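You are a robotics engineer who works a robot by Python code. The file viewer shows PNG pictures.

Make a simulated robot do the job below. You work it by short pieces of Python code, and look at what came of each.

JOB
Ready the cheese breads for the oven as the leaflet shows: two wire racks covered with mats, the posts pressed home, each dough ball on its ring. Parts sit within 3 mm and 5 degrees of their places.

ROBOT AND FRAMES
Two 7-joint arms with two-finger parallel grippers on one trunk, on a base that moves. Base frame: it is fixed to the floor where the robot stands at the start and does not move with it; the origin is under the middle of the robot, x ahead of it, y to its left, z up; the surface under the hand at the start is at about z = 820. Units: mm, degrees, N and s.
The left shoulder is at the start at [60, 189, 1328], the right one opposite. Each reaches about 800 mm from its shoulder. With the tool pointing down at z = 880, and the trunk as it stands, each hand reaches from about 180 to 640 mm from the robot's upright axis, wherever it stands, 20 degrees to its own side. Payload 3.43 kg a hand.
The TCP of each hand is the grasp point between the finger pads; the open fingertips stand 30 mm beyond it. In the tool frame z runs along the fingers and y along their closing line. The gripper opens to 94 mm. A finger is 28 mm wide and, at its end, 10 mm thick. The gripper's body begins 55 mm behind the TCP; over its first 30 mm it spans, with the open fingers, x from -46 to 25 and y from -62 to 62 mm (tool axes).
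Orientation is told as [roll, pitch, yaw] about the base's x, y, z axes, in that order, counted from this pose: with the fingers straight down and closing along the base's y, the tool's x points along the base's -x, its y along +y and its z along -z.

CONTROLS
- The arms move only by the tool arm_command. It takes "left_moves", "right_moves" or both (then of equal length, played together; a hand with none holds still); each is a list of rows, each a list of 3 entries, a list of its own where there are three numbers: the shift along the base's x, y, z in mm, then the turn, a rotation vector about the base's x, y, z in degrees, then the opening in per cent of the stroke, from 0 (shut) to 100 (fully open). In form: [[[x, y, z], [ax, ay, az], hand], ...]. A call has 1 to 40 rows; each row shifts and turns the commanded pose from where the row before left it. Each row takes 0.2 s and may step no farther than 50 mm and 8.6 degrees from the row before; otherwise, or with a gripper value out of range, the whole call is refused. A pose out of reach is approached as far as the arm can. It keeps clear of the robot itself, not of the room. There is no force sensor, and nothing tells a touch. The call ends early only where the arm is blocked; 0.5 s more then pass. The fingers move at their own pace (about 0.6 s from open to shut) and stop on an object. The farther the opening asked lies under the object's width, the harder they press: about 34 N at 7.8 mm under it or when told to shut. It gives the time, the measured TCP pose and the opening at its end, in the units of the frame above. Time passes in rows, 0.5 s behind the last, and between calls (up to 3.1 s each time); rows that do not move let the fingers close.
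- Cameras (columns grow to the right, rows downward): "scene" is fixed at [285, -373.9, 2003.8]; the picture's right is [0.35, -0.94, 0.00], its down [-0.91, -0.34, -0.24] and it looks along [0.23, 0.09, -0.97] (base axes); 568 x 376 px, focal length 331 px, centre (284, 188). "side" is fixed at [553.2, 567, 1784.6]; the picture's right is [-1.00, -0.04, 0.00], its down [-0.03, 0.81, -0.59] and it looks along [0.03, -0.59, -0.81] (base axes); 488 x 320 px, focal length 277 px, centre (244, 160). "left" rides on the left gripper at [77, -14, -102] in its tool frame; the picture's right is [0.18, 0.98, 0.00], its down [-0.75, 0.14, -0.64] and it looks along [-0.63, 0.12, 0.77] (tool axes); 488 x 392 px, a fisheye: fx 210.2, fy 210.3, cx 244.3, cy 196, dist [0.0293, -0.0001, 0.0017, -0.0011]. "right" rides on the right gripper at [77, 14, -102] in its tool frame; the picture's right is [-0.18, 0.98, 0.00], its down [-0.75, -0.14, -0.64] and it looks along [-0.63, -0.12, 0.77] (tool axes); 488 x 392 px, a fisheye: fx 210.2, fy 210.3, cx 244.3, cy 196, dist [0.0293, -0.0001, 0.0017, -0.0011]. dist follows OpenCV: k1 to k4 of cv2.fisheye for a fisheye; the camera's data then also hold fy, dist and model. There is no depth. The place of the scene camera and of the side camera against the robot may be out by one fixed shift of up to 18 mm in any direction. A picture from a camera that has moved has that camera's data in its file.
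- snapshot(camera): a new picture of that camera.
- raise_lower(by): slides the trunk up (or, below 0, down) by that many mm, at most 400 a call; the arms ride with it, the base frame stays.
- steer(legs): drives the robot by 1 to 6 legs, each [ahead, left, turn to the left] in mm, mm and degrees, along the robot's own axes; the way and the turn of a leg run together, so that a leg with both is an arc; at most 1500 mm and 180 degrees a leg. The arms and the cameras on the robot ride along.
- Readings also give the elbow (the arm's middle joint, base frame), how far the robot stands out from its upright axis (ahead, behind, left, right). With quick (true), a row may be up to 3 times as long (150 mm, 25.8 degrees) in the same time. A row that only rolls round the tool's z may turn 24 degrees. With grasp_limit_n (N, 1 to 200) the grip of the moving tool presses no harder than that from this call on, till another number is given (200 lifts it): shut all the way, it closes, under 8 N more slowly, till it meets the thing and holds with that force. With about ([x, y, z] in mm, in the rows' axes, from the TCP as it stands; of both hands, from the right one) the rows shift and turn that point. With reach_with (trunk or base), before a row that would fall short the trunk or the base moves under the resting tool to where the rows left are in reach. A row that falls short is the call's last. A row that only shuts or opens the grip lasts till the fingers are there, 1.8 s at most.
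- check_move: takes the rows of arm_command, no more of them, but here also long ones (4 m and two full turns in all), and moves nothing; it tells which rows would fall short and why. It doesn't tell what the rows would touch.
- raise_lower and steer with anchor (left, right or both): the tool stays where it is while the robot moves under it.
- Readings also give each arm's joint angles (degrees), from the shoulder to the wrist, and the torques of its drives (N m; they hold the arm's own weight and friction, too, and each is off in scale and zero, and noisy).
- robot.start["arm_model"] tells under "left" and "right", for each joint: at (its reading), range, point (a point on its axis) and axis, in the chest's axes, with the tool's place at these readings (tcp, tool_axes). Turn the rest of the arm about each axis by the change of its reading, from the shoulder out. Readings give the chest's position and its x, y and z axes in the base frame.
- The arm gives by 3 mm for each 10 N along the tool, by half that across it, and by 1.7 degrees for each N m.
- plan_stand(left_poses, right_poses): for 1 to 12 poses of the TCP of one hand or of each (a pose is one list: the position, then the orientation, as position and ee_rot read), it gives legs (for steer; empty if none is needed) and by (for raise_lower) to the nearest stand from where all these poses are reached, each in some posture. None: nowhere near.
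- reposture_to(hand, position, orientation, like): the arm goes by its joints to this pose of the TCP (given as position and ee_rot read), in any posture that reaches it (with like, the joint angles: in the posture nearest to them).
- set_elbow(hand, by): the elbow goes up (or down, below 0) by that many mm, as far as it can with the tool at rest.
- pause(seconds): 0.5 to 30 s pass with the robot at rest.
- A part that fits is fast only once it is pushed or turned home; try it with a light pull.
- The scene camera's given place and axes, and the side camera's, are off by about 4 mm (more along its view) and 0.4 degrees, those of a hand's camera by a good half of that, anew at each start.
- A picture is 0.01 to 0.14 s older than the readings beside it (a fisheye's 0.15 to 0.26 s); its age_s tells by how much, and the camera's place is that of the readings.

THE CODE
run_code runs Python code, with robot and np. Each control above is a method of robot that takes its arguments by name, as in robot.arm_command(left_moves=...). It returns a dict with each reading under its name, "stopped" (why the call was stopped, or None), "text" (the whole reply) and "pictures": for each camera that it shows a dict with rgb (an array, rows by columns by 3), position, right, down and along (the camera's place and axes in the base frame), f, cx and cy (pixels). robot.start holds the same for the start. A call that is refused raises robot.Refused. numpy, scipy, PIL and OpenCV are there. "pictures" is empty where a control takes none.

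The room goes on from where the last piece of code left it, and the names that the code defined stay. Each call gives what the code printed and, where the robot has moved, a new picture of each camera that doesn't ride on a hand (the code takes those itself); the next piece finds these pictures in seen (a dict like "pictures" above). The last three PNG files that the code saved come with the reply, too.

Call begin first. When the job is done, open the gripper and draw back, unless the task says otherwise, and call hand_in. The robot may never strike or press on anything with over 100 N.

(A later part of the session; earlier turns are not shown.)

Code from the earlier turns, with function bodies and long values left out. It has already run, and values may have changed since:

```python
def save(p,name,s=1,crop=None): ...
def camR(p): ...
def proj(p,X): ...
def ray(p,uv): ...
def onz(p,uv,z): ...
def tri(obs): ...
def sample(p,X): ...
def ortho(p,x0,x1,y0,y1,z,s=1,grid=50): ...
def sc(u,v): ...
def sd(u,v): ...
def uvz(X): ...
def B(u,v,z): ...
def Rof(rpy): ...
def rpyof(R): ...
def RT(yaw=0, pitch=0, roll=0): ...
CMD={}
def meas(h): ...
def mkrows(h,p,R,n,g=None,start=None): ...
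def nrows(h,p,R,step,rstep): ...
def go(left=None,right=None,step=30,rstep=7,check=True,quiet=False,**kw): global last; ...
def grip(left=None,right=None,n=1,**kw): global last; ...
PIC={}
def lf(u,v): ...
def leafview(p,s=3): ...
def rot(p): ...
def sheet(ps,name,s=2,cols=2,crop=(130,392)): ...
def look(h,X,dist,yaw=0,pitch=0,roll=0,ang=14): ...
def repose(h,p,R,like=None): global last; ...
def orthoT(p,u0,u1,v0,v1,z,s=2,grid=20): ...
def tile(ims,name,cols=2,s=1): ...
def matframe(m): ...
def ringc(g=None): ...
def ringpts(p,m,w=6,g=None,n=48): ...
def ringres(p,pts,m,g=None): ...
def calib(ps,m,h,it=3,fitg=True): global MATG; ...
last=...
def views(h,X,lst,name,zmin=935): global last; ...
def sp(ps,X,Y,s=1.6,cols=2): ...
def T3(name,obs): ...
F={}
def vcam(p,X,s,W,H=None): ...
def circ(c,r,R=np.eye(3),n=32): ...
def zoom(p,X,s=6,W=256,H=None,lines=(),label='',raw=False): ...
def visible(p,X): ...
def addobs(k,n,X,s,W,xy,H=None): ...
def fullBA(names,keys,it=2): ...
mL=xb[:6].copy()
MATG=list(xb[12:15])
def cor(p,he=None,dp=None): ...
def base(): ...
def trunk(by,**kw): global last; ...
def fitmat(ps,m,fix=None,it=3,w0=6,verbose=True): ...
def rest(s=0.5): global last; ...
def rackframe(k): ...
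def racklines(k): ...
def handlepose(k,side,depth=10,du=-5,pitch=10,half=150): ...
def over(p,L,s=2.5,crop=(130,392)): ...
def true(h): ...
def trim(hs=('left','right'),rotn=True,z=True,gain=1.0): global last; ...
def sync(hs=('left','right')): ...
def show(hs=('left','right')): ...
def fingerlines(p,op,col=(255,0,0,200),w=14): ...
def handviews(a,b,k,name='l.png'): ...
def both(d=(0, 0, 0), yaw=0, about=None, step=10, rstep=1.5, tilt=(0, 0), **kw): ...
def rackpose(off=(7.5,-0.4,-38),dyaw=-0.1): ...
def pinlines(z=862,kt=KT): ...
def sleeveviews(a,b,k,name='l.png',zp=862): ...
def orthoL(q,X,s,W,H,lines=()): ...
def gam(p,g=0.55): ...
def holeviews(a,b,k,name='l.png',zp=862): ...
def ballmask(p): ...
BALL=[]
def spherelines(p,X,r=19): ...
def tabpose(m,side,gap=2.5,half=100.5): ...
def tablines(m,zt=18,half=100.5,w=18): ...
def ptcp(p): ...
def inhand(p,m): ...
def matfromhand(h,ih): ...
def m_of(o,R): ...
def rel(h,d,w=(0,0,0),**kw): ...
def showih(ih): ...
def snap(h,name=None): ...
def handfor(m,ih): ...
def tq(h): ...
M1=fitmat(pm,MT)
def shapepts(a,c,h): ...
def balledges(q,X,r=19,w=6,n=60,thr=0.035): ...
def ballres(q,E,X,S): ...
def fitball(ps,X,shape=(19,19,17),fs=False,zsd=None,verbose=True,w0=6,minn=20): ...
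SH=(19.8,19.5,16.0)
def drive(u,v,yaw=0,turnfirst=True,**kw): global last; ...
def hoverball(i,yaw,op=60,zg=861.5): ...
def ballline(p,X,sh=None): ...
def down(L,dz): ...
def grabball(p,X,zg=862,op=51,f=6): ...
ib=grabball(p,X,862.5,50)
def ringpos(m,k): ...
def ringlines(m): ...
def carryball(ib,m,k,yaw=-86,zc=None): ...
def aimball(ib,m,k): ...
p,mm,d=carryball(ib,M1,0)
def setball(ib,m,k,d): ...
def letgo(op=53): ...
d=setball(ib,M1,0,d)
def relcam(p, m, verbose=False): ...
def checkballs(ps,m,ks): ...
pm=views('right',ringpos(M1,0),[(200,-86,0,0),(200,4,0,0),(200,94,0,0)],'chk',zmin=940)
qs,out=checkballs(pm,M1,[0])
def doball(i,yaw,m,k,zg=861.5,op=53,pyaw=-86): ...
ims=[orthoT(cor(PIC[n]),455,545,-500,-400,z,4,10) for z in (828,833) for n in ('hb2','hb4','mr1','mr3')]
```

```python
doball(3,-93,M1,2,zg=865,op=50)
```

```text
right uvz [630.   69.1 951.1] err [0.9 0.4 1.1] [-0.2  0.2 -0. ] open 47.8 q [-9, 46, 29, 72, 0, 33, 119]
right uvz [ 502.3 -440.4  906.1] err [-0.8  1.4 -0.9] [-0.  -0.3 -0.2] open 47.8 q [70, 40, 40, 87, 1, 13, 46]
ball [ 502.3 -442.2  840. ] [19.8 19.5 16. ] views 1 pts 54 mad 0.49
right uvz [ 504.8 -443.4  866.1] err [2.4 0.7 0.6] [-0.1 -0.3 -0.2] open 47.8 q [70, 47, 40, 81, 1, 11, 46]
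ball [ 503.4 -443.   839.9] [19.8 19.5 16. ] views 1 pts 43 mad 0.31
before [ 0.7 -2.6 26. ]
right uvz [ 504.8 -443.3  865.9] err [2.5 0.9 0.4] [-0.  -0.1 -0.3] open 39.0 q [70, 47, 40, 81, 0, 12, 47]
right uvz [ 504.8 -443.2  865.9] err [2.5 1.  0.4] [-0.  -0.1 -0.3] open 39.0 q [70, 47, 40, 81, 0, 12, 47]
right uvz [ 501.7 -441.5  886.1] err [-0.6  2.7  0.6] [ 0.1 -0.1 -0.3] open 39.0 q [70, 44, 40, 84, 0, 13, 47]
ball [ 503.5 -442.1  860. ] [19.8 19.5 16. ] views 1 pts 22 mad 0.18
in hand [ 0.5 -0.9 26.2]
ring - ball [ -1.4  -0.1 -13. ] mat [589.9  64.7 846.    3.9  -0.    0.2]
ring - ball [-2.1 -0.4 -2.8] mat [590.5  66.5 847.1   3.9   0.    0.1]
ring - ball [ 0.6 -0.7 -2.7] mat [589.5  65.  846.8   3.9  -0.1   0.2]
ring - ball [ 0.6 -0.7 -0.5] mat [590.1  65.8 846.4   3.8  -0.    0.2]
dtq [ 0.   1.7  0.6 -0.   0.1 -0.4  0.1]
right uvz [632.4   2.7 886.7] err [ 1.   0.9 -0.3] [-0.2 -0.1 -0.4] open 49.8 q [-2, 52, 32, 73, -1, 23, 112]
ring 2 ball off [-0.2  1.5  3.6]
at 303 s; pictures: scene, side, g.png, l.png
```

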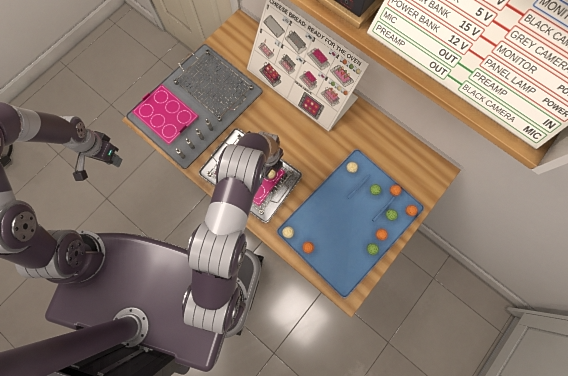

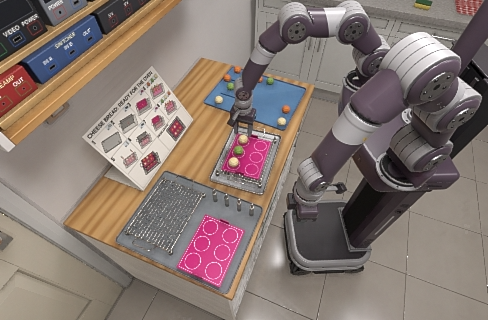

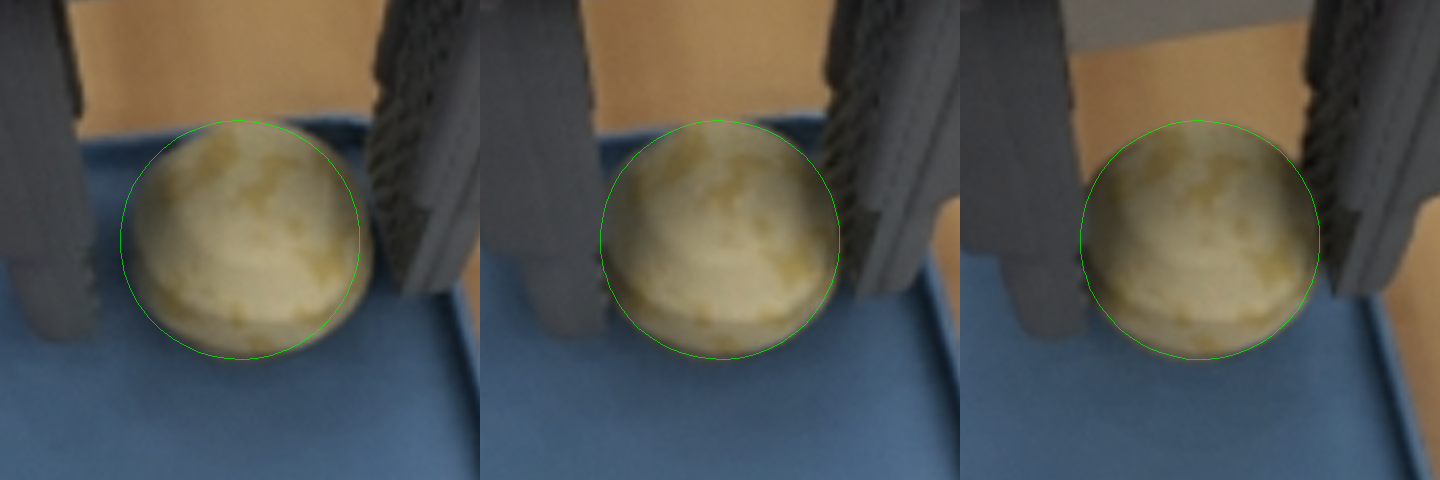

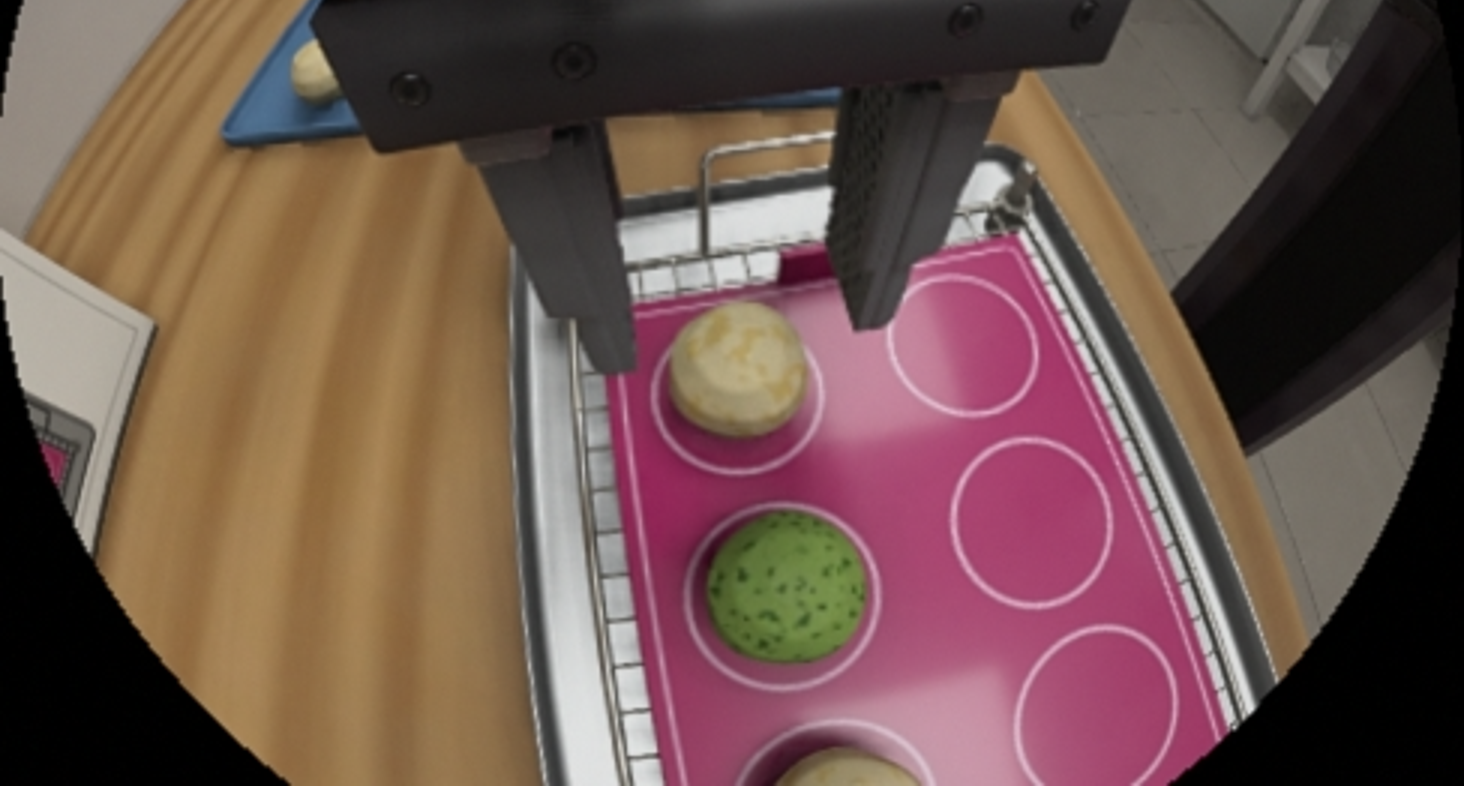

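```python
def checkballs(ps,m,ks):
    qs=[relcam(p,m) for p in ps]; out={}
    for k in ks:
        X=ringpos(m,k)+[0,0,17.4]; x=fitball(qs,X,SH,zsd=3 if len(ps)>1 else 0.05,verbose=False,minn=15)
        if x is not None: out[k]=x[:3]; print('ring',k,'ball off',uvz(x[:3]-X).round(1))
    return qs,out
doball(5,-3.5,M1,3,zg=863.5,op=52)
doball(6,-3.5,M1,4,zg=862.5,op=52)
```

```text
right uvz [633.5   3.3 950.6] err [2.  1.5 0.6] [-0.4 -0.   0. ] open 49.8 q [-1, 42, 31, 79, 0, 28, 112]
right uvz [ 659.  -439.4  905.6] err [-0.1  2.3  0.1] [ 0.3 -0.   0.2] open 49.6 q [57, 60, 24, 61, 1, 36, -30]
ball [ 658.  -441.7  840. ] [19.8 19.5 16. ] views 1 pts 60 mad 0.27
right uvz [ 658.  -440.8  864.2] err [-0.8  2.3  0.8] [ 0.5 -0.   0.1] open 49.6 q [57, 67, 23, 56, 1, 34, -30]
ball [ 658.5 -442.6  839.7] [19.8 19.5 16. ] views 1 pts 56 mad 0.27
before [-1.4 -1.4 23.9]
right uvz [ 658.3 -440.7  864.5] err [-0.5  2.4  1.1] [0.  0.  0.2] open 39.3 q [57, 67, 23, 56, 0, 34, -29]
right uvz [ 658.3 -440.7  864.5] err [-0.5  2.4  1.1] [0.  0.  0.2] open 39.3 q [57, 67, 23, 56, 0, 34, -29]
right uvz [ 657.7 -440.8  886.1] err [-1.1  2.3  2.7] [0.  0.  0.2] open 39.3 q [57, 63, 24, 59, 0, 34, -30]
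ball [ 658.6 -441.6  860.6] [19.8 19.5 16. ] views 1 pts 33 mad 0.24
in hand [-1.5 -1.  24.3]
ring - ball [ -3.2   1.  -14.1] mat [590.5  64.6 847.    3.8  -0.1   0.1]
ring - ball [ 0.2 -1.  -2.7] mat [590.2  66.4 847.2   3.9  -0.1   0. ]
ring - ball [-0.   0.4 -2.7] mat [589.6  66.  848.4   3.8  -0.1   0.1]
ring - ball [ 0.6 -0.2 -0.2] mat [589.8  65.4 847.4   3.9  -0.1   0.1]
dtq [-0.1  0.9  0.8  0.6  0.1 -0.1 -0. ]
right uvz [545.1 128.5 885.9] err [-0.1  1.2  1.3] [-0.3  0.1  0.2] open 49.3 q [-22, 52, 32, 72, 0, 24, 132]
ring 3 ball off [-0.1  0.7  0. ]
right uvz [545.1 129.6 952. ] err [-0.   2.3  2. ] [-0.3  0.1  0.2] open 49.3 q [-22, 42, 32, 78, 0, 28, 132]
right uvz [ 718.5 -435.4  903.3] err [-0.8 -0.5 -1.2] [ 0.2  0.2 -0.1] open 49.3 q [53, 73, 14, 45, 0, 48, -25]
ball [ 719.8 -438.1  840. ] [19.8 19.5 16. ] views 1 pts 60 mad 0.25
right uvz [ 718.8 -436.4  864.5] err [-0.2 -1.3  1. ] [ 0.2  0.2 -0.1] open 49.3 q [53, 81, 12, 40, 0, 47, -25]
ball [ 720.3 -437.3  840. ] [19.8 19.5 16. ] views 1 pts 60 mad 0.27
before [-0.6  0.4 24.5]
right uvz [ 718.6 -436.5  864.8] err [-0.4 -1.3  1.3] [-0.2  0.1 -0.2] open 39.4 q [53, 81, 13, 40, 0, 47, -25]
right uvz [ 718.7 -436.5  864.8] err [-0.3 -1.3  1.3] [-0.2  0.1 -0.2] open 39.4 q [53, 81, 13, 40, 0, 47, -25]
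right uvz [ 719.3 -435.9  883.8] err [ 0.3 -0.8  0.3] [-0.2  0.1 -0.2] open 39.4 q [53, 77, 14, 42, 0, 47, -25]
ball [ 719.6 -437.5  858.7] [19.8 19.5 16. ] views 1 pts 43 mad 0.23
in hand [-0.6 -0.5 24.8]
ring - ball [ -1.4   1.2 -11.8] mat [590.7  65.7 847.7   3.9   0.2   0.1]
ring - ball [ 0.4 -0.6 -3.1] mat [590.   64.5 848.1   3.9   0.2   0.2]
ring - ball [ 1.2 -0.5  0.6] mat [590.2  65.9 846.8   3.9   0.1   0.1]
dtq [ 0.2  0.2  0.2  0.2  0.  -0.  -0. ]
right uvz [549.5  64.8 887. ] err [-1.4  1.5  0.1] [0.2 0.2 0.3] open 49.7 q [-15, 46, 38, 80, 1, 16, 124]
ring 4 ball off [-1.7  1.4 -0. ]
at 357 s; pictures: scene, side, g.png, l.png
```

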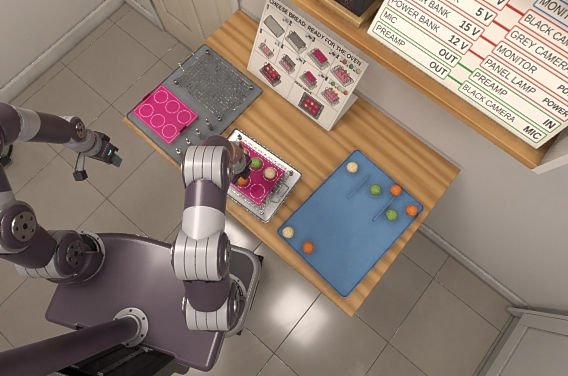

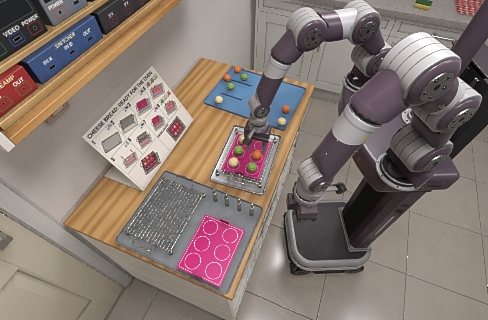

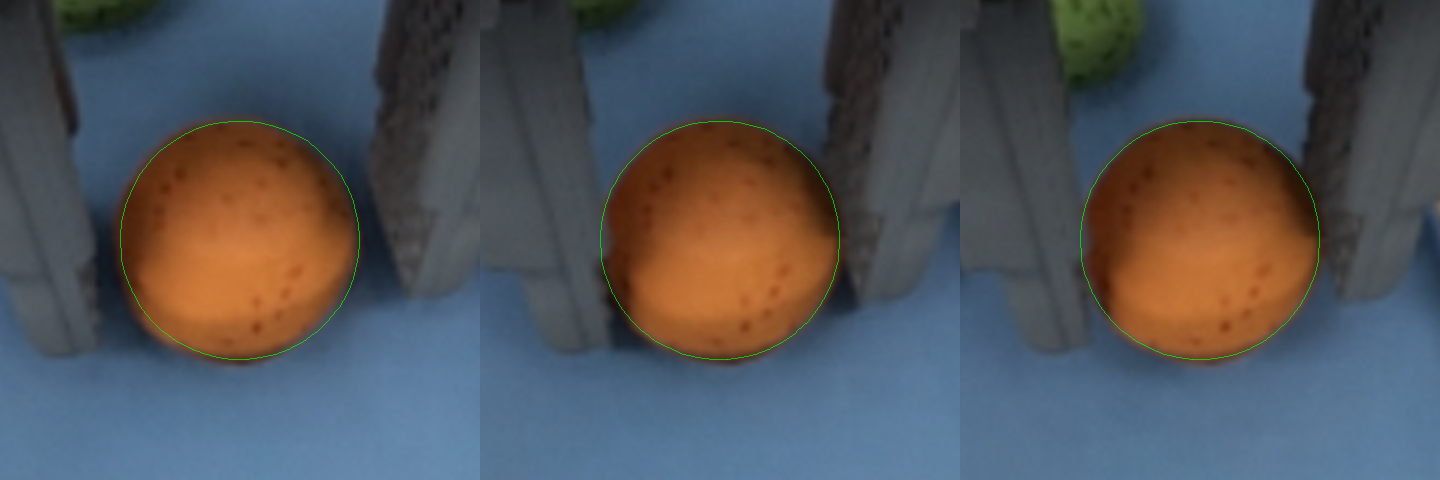

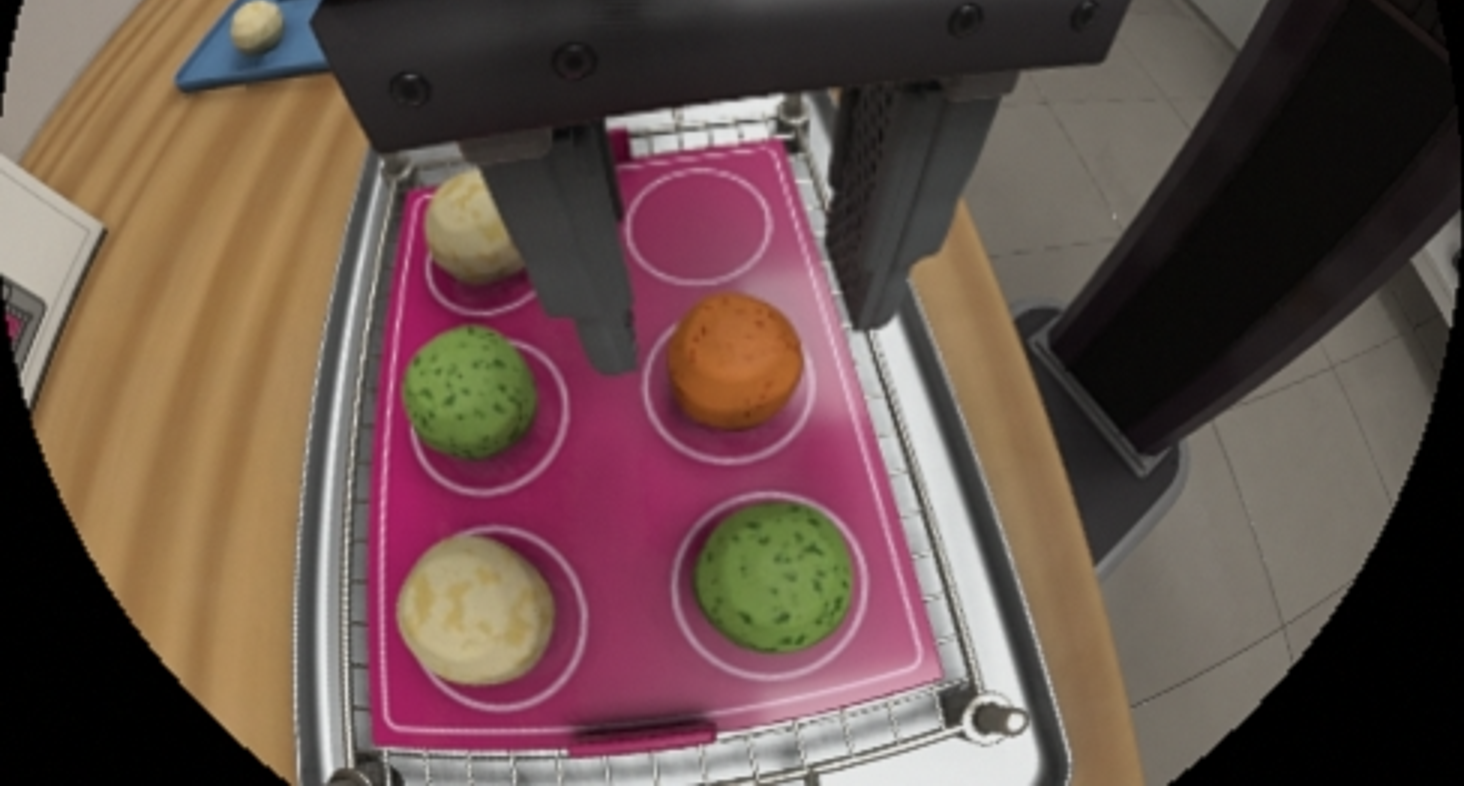

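```python
go(right=(B(600,-20,1000),RT(-40,0)))
drive(128,-245,45,turnfirst=False)
```

```text
right uvz [ 600.5  -19.3 1000.8] err [0.5 0.7 0.8] [-0.   0.1  0.2] open 49.7 q [0, 28, 35, 91, 0, 27, 64]
base [ 127.1 -240.2   44.8] stands [500.0, 254.0, 320.0, 267.0] chest z 1249.8
left uvz [ 178.2  192.1 1059.6] err [0. 0. 0.] [0. 0. 0.] open 18.9 q [17, 15, 23, 122, 0, 20, -18]
right uvz [ 573.8  -57.  1001.3] err [0. 0. 0.] [0. 0. 0.] open 49.7 q [0, 28, 35, 91, 0, 27, 65]
at 362 s; pictures: scene, side
```

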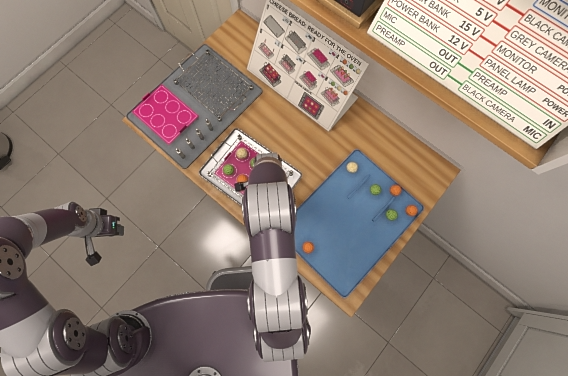

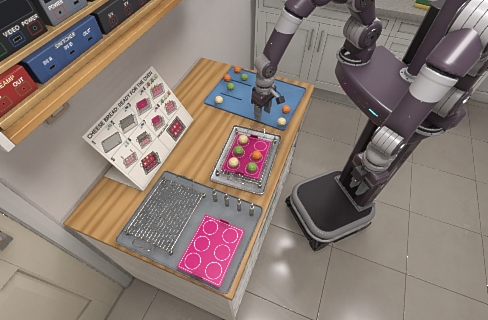

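```python
doball(7,-20,M1,5,zg=862,op=52)
```

```text
right uvz [572.9 -59.6 949.6] err [-0.9 -2.5 -0.4] [0. 0. 0.] open 49.7 q [0, 35, 37, 87, 0, 21, 64]
right uvz [ 798.5 -423.8  903.6] err [-0.7 -0.9 -0.4] [ 0.3 -0.1  0.2] open 49.7 q [56, 64, 21, 55, 1, 39, 9]
ball [ 798.4 -424.3  840. ] [19.8 19.5 16. ] views 1 pts 60 mad 0.21
right uvz [ 797.2 -421.1  862.6] err [-2.   1.5 -0. ] [-0.  -0.1  0.1] open 49.7 q [55, 71, 20, 50, 0, 38, 10]
ball [ 798.4 -423.   840. ] [19.8 19.5 16. ] views 1 pts 60 mad 0.2
before [-0.9 -0.3 22.6]
right uvz [ 797.  -421.4  862.6] err [-2.2  1.2 -0. ] [-0.   0.2  0.1] open 39.9 q [55, 72, 20, 50, 0, 38, 10]
right uvz [ 797.  -421.4  862.6] err [-2.2  1.2 -0. ] [-0.   0.2  0.1] open 39.9 q [55, 72, 20, 50, 0, 38, 10]
right uvz [ 798.6 -422.4  884.8] err [-0.7  0.1  2.2] [-0.1 -0.2  0.1] open 16.5 q [55, 67, 21, 53, 0, 39, 10]
ball [ 792.8 -419.   861.6] [19.8 19.5 16. ] views 1 pts 27 mad 0.44
in hand [ 7.   1.6 23.2]
Traceback (most recent call last):
  File "code50", line 2, in <module>
    doball(7,-20,M1,5,zg=862,op=52)
    ~~~~~~^^^^^^^^^^^^^^^^^^^^^^^^^
  File "code46", line 8, in doball
    assert 35<last['right_opening']<42 and abs(ib[0])<6
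           ^^^^^^^^^^^^^^^^^^^^^^^^^^^^^^^^^^^^^^^^^^^^
AssertionError
at 376 s; pictures: scene, side, g.png
```

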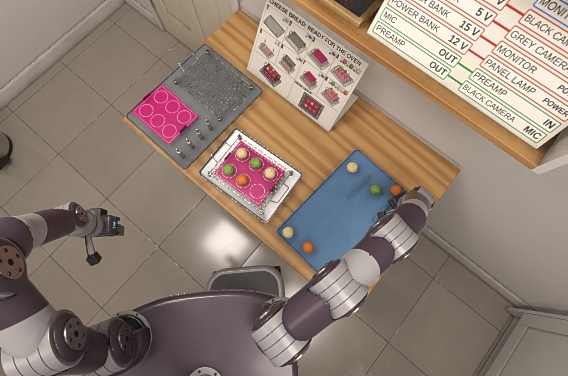

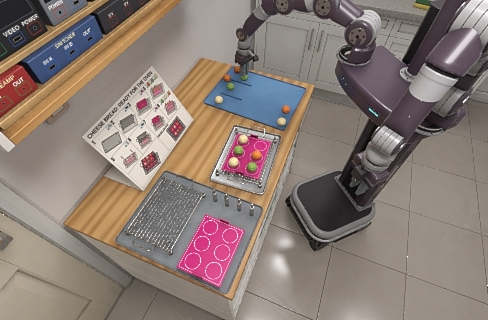

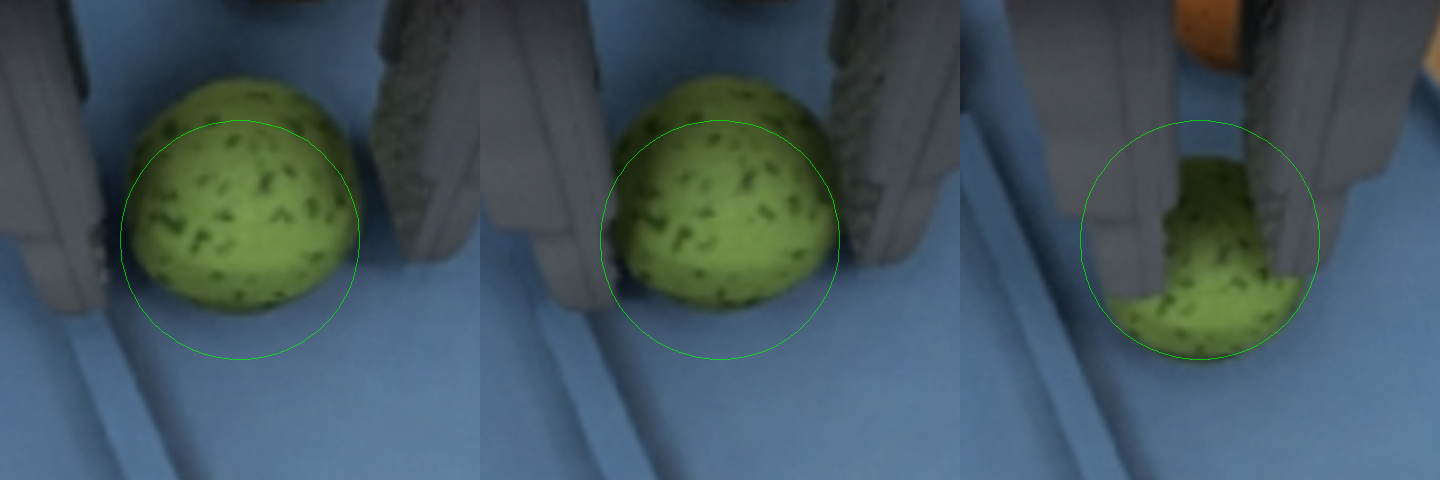

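```python
print(last['text'])
grip(right=52); rel('right',[0,0,25],step=8); rest()
p=snap('right','g7'); x=fitball([p],BALL[7][1],SH,zsd=0.05)
tile([over(p,[ballline(p,x[:3])]+down(fingerlines(p,49),47),3),over(PIC['g2'],fingerlines(PIC['g2'],40),3)],'l.png',1)
```

```text
t: 375.9
left_position: [230.9, 122.1, 1060.0]
left_ee_rot: [-0.1, 0.0, 24.8]
left_opening: 18.9
left_joint angles: [16.6, 14.7, 23.1, 122.1, 0.3, 20.1, -17.6]
left_joint torques: [-1.67, -8.37, -6.95, -1.42, 0.02, 0.02, -0.08]
left_elbow: [136.0, 39.4, 1507.9]
right_position: [614.4, -664.5, 885.5]
right_ee_rot: [0.0, -0.2, -39.3]
right_opening: 16.5
right_joint angles: [55.3, 67.3, 21.0, 52.8, -0.1, 38.6, 9.6]
right_joint torques: [0.48, -13.86, -7.25, -3.31, 0.28, 0.07, -0.01]
right_elbow: [440.3, -565.5, 1278.7]
trunk travel left (down, up): [-822.0, 168.0]
robot x, y, heading: [40.1, -268.8, 25.4]
stands out: [401.0, 254.0, 319.0, 657.0]
chest position: [42.2, -269.4, 1250.3]
chest axes: [[0.9026, 0.4305, -0.0009], [-0.4305, 0.9026, 0.0005], [0.001, -0.0001, 1.0]]
right uvz [ 797.2 -423.2  883.9] err [-2.1 -0.7  1.3] [0.3 0.2 0.1] open 48.9 q [55, 68, 21, 53, 0, 39, 9]
right uvz [ 797.5 -422.3  906.7] err [-1.8  0.3 -0.9] [0.3 0.2 0.1] open 48.9 q [56, 64, 22, 56, 0, 40, 9]
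ball [ 801.  -424.2  840. ] [19.8 19.5 16. ] views 1 pts 60 mad 0.2
at 381 s; pictures: scene, side, l.png
```

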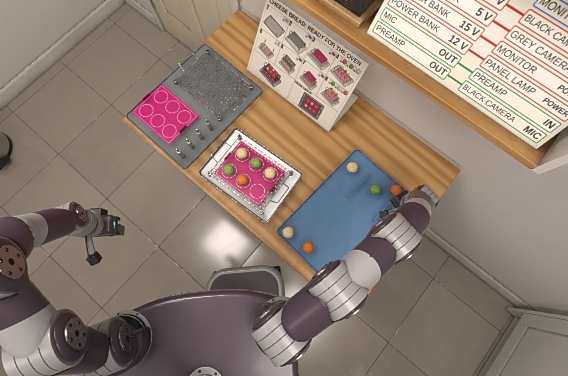

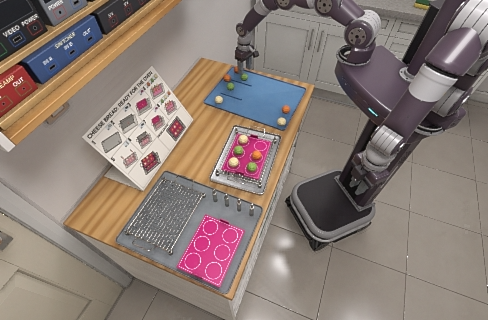

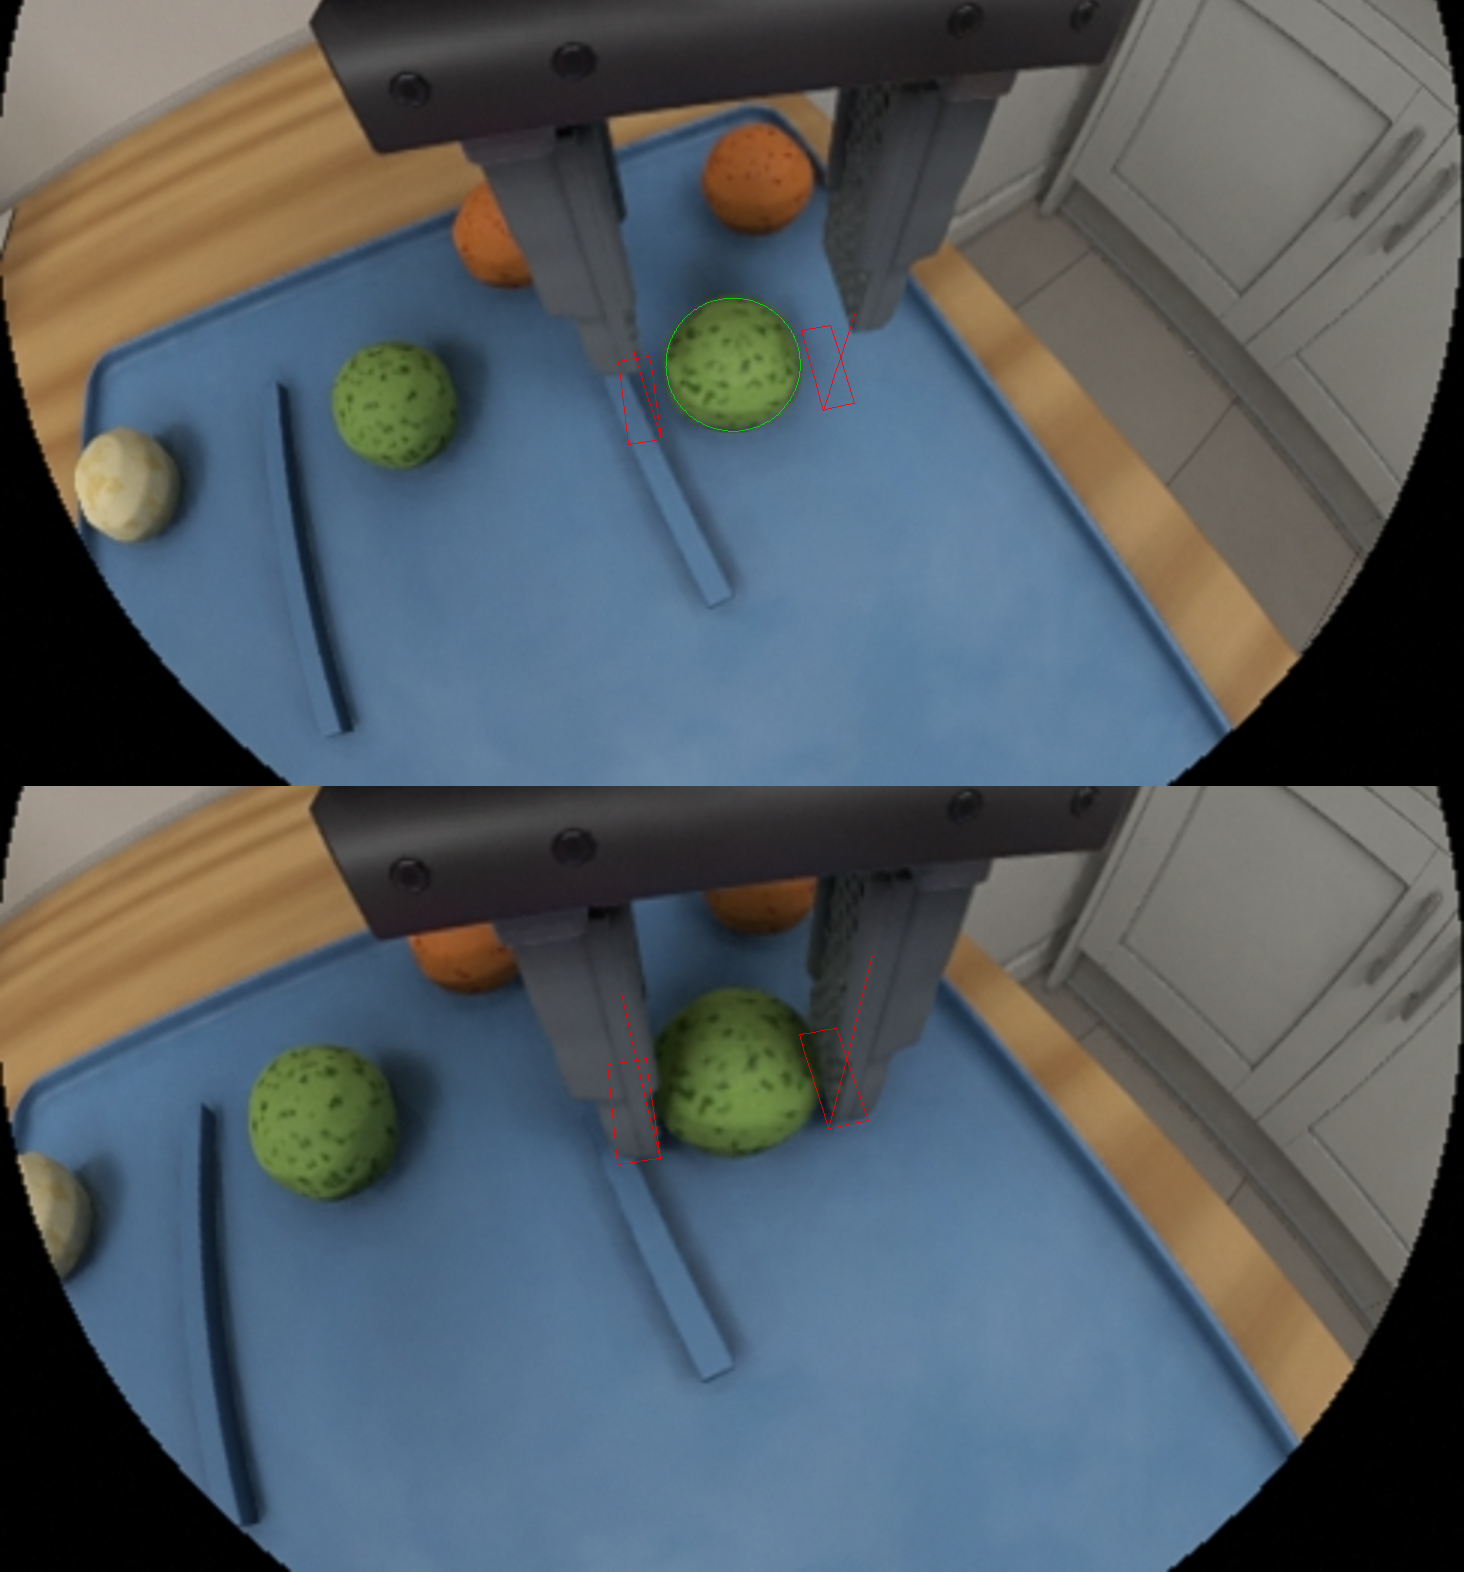

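```python
BALL[7][1]=B(800,-423.5,840)
go(right=(CMD['right'][0]*[1,1,0]+[0,0,950],None),quiet=True)
p,X=hoverball(7,-90,op=53,zg=858.5)
X=(X+BALL[7][1])/2+(ptcp(p)-true('right')[0])*[.25,.25,0]
ib=grabball(p,X,858.5,53,f=8)
```

```text
right uvz [ 798.6 -423.6  950.3] err [-0.6 -1.   0.3] [-0.1  0.   0.1] open 50.0 q [55, 57, 22, 59, 0, 42, 10]
right uvz [ 800.9 -422.9  901.5] err [0.9 0.6 1. ] [-0.3  0.1 -0.2] open 50.0 q [55, 65, 21, 54, 0, 40, 80]
ball [ 801.8 -423.8  840. ] [19.8 19.5 16. ] views 1 pts 60 mad 0.28
right uvz [ 799.3 -424.7  857.9] err [ 0.8 -1.3  0.2] [-0.3  0.1 -0.2] open 50.0 q [56, 73, 20, 49, 0, 38, 80]
ball [ 800.1 -423.   840.1] [19.8 19.5 16. ] views 1 pts 55 mad 0.36
before [ 2.   0.3 18. ]
right uvz [ 799.2 -425.2  858. ] err [ 0.7 -1.8  0.3] [-0.2  0.1 -0.2] open 39.8 q [56, 73, 20, 49, 0, 38, 80]
right uvz [ 799.2 -425.2  858. ] err [ 0.7 -1.8  0.3] [-0.2  0.1 -0.2] open 39.8 q [56, 73, 20, 49, 0, 38, 80]
right uvz [ 799.9 -424.6  877.6] err [ 1.4 -1.2 -0.1] [-0.2  0.  -0.2] open 39.8 q [56, 69, 21, 51, 0, 39, 80]
ball [ 799.8 -421.8  859.1] [19.8 19.5 16. ] views 1 pts 40 mad 0.35
in hand [ 2.1 -0.6 17.8]
at 392 s; pictures: scene, side, g.png
```

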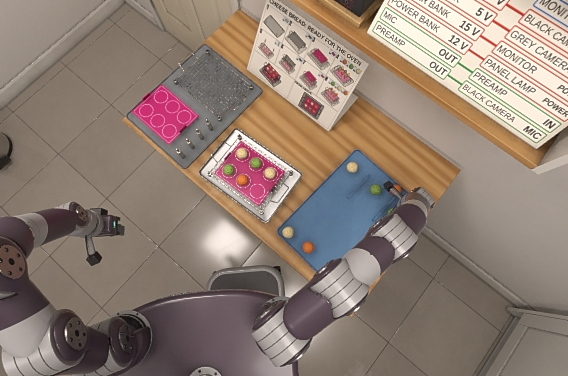

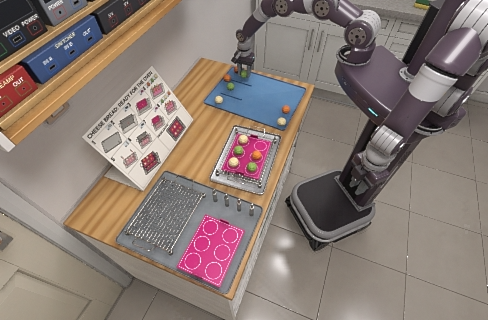

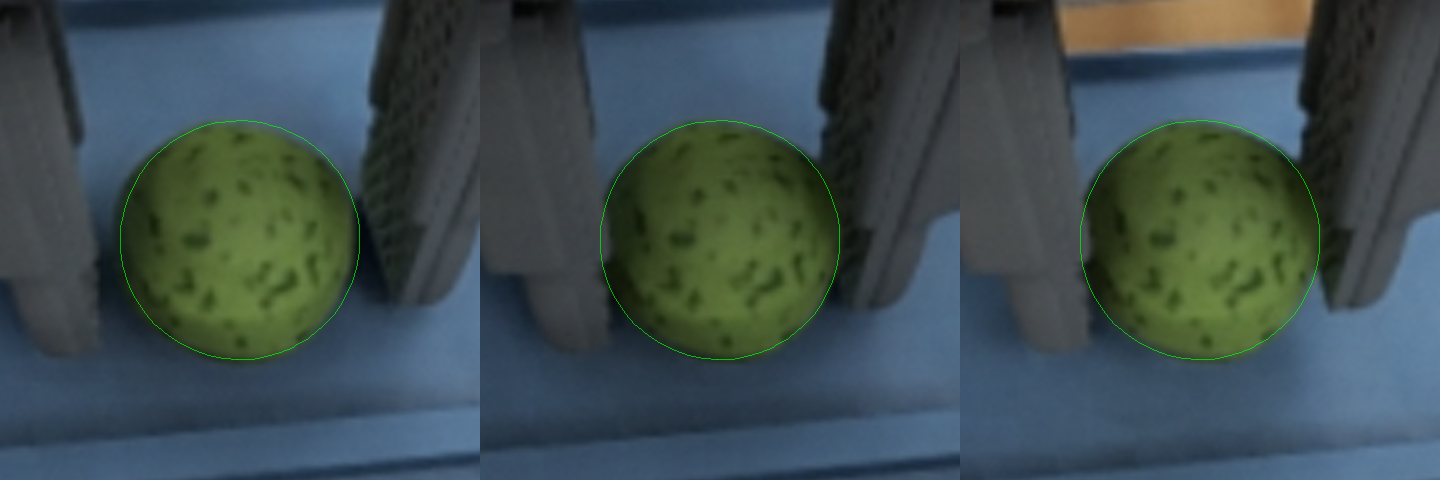

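```python
p,mm,d=carryball(ib,M1,5); show(['right']); assert last['right_opening']>35 and np.hypot(*d[:2])<8
d=setball(ib,M1,5,d); letgo()
grip(right=100)
pm=views('right',B(590,64,846),[(250,-60,0,0,B(590,30,846)),(250,4,0,0,B(570,40,846)),(250,60,0,0,B(580,40,846)),(250,110,0,0,B(580,40,846))],'chk',zmin=960)
qs,out=checkballs(pm,M1,range(6))
sheet(pm,'l.png',1.6)
```

```text
ring - ball [ -0.5   2.6 -11.1] mat [589.8  65.8 847.2   3.8   0.1   0.2]
right uvz [555.4  -5.2 892.2] err [-1.3 -1.  -0.3] [-0.3 -0.3  0. ] open 39.8 q [-7, 48, 36, 75, -1, 21, 139]
ring - ball [-0.9 -1.  -3.2] mat [591.1  64.7 847.7   3.9   0.1  -0. ]
ring - ball [-0.4  0.2 -3.3] mat [592.4  65.6 846.9   3.8   0.1   0. ]
ring - ball [-0.   0.6 -0.4] mat [591.   65.4 846.2   3.8   0.1   0.1]
dtq [ 0.1  0.1  0.3 -0.3 -0.  -0.  -0. ]
right uvz [557.   -4.8 880.3] err [ 1.9 -2.2 -0. ] [-0.3 -0.2  0. ] open 50.0 q [-7, 51, 36, 73, -1, 21, 139]
right uvz [557.3  -3.1 926. ] err [ 2.1 -0.6  0.7] [-0.5 -0.2  0. ] open 93.9 q [-7, 43, 35, 78, -1, 24, 139]
right uvz [600.6  12.8 987.8] err [ 1.5 -3.4  1.2] [-0.3 -0.2  0.2] open 93.9 q [-4, 41, 28, 74, -1, 36, 110]
right uvz [587.1  42.  986.4] err [ 0.7 -0.2 -0.2] [-0.1 -0.4  0.5] open 93.9 q [-8, 44, 27, 71, -1, 38, 49]
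right uvz [587.9  53.  987.1] err [ 0.5 -1.8  0.5] [0.1 0.  0.4] open 93.9 q [-8, 46, 25, 68, 0, 40, -7]
right uvz [575.1  53.5 986.3] err [ 1.7 -1.7 -0.3] [0.3 0.5 0.2] open 93.9 q [-10, 45, 26, 70, 1, 39, -56]
ring 0 ball off [-1.4 -1.1 -0.6]
ring 1 ball off [-0.2 -0.4 -1.3]
ring 2 ball off [-0.9  0.1 -0.6]
ring 3 ball off [-0.3 -0.8 -1.3]
ring 4 ball off [-1.4  0.3 -1.4]
ring 5 ball off [ 0.  -1.3 -0.9]
at 415 s; pictures: scene, side, l.png
```

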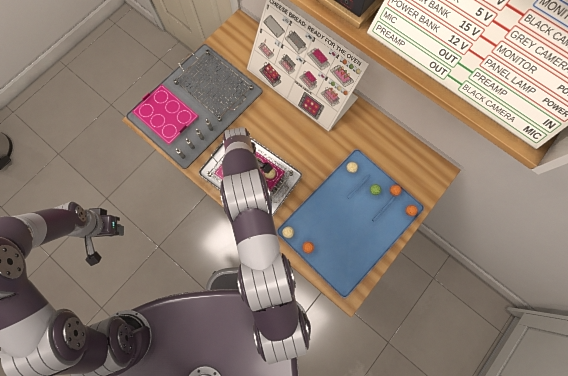

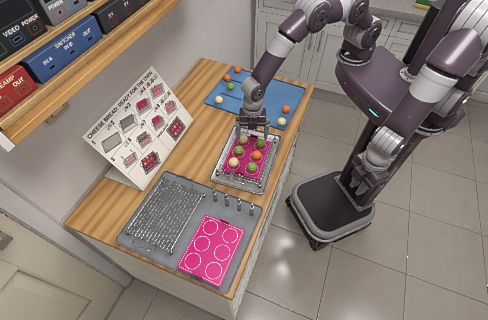

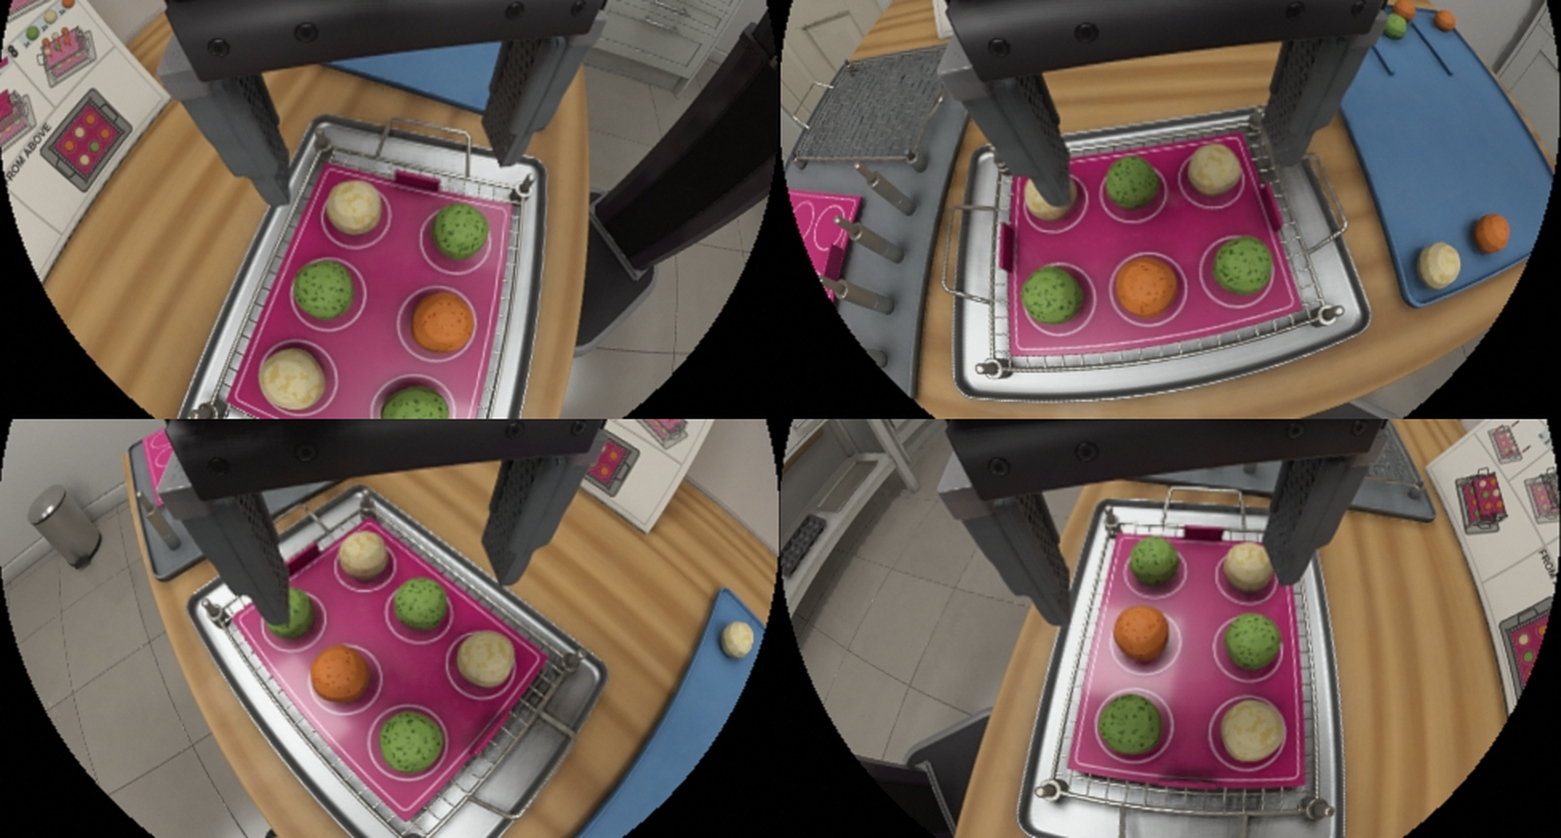

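```python
for i,p in enumerate(pm): PIC['low%d'%i]=p
o,R=rackframe([590,63.8,862,4.0]); PIN={'NL':o+R@[-90,120,0],'FL':o+R@[90,120,0],'NR':o+R@[-90,-120,0],'FR':o+R@[90,-120,0]}
QS={n:relcam(PIC[n],M1) for n in ['low0','low1','low2','low3','mat1_0','mat1_1','mat1_2','m1h']}
ims=[]
for k,X in PIN.items():
    for n,q in QS.items():
        if visible(PIC[n],X): ims.append(zoom(q,X-[0,0,9],8,220,lines=[circ(X,2.6),circ(X-[0,0,18],8)],label=k+' '+n,raw=True))
tile(ims,'l.png',7)
go(right=(B(540,-100,1030),RT(45,0)))
drive(125,-70,0)
```

```text
right uvz [ 538.9 -102.2 1030.1] err [-1.1 -2.2  0.1] [ 0.   0.  -0.1] open 93.9 q [1, 15, 38, 103, 0, 23, -1]
base [125.3 -73.    0.6] stands [435.0, 264.0, 320.0, 265.0] chest z 1250.1
left uvz [ 461.5  201.1 1059.3] err [0. 0. 0.] [0. 0. 0.] open 18.9 q [17, 15, 23, 122, 0, 20, -18]
right uvz [ 513.3 -264.6 1029.3] err [0. 0. 0.] [0. 0. 0.] open 93.9 q [1, 15, 39, 103, 0, 23, -1]
at 423 s; pictures: scene, side, l.png
```

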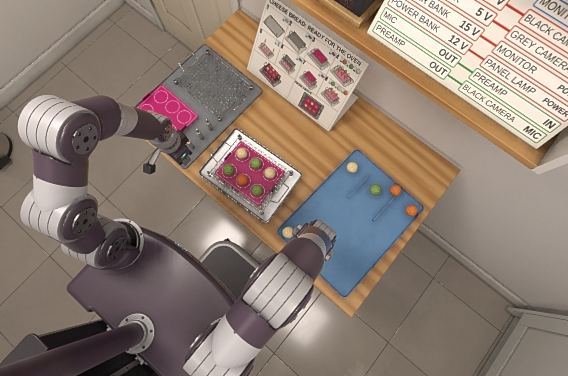

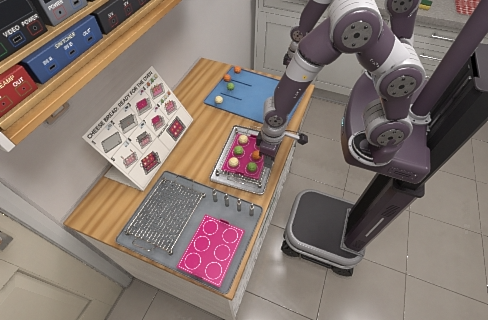

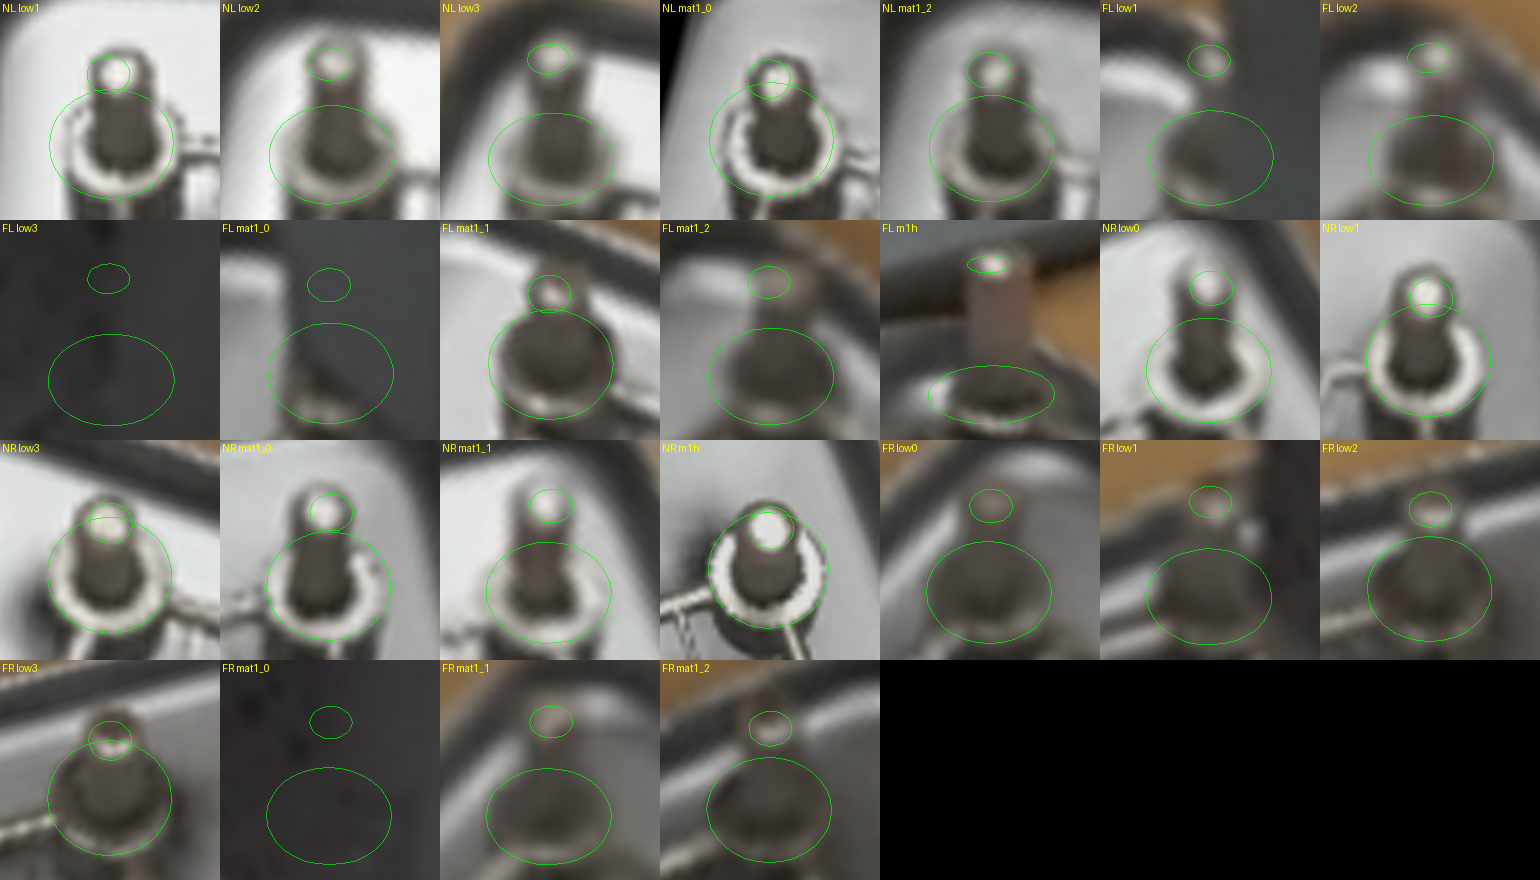

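```python
o,R=rackframe([590.4,63.9,862,3.8]); PIN={'NL':o+R@[-90,120,0],'FL':o+R@[90,120,0],'NR':o+R@[-90,-120,0],'FR':o+R@[90,-120,0]}
def postlines(X,R=np.eye(3),col=(0,255,0,170)):
    z=R[:,2]; return [(circ(X,2.6,R),col),(circ(X-24*z,8,R),col),(circ(X-82.4*z,8,R),col)]
def hoverpost(k):
    X=F[k]; grip(left=34)
    go(left=(CMD['left'][0]*[1,1,0]+[0,0,1000],None),quiet=True)
    go(left=(X*[1,1,0]+[0,0,1000],RT(0,0)),quiet=True)
    go(left=(X*[1,1,0]+[0,0,945],RT(0,0)),quiet=True,step=15); trim(['left'])
    p=snap('left','hp'); q=relcam(p,mL,True); return p,q
def toolof(q,p):
    # tool pose that goes with the re-located camera q
    c=cor(p); dR=camR(q).T@camR(c); return q['position']+dR@(ptcp(p)-c['position']),dR@p['Rt']
p,q=hoverpost('post3'); print(uvz(toolof(q,p)[0]-F['post3']))
tile([zoom(q,F['post3']-[0,0,30],6,700,700,lines=postlines(F['post3'])+postlines(F['post2']),raw=True)],'l.png',1)
```

```text
left uvz [ 461.4  200.1 1060.3] err [-0.1 -1.   1. ] [0. 0. 0.] open 31.9 q [17, 15, 23, 122, 0, 20, -18]
left uvz [627.2 299.1 944.7] err [-2.1 -0.8 -0.3] [ 0.1 -0.3  0.2] open 31.9 q [22, 57, 14, 74, 0, 34, -22]
mat [556.89 476.69 836.84  -0.88   0.59  -0.25] n [288] rms 0.12
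[-0.35428513 -0.9578613  39.06276344]
at 428 s; pictures: scene, side, l.png
```

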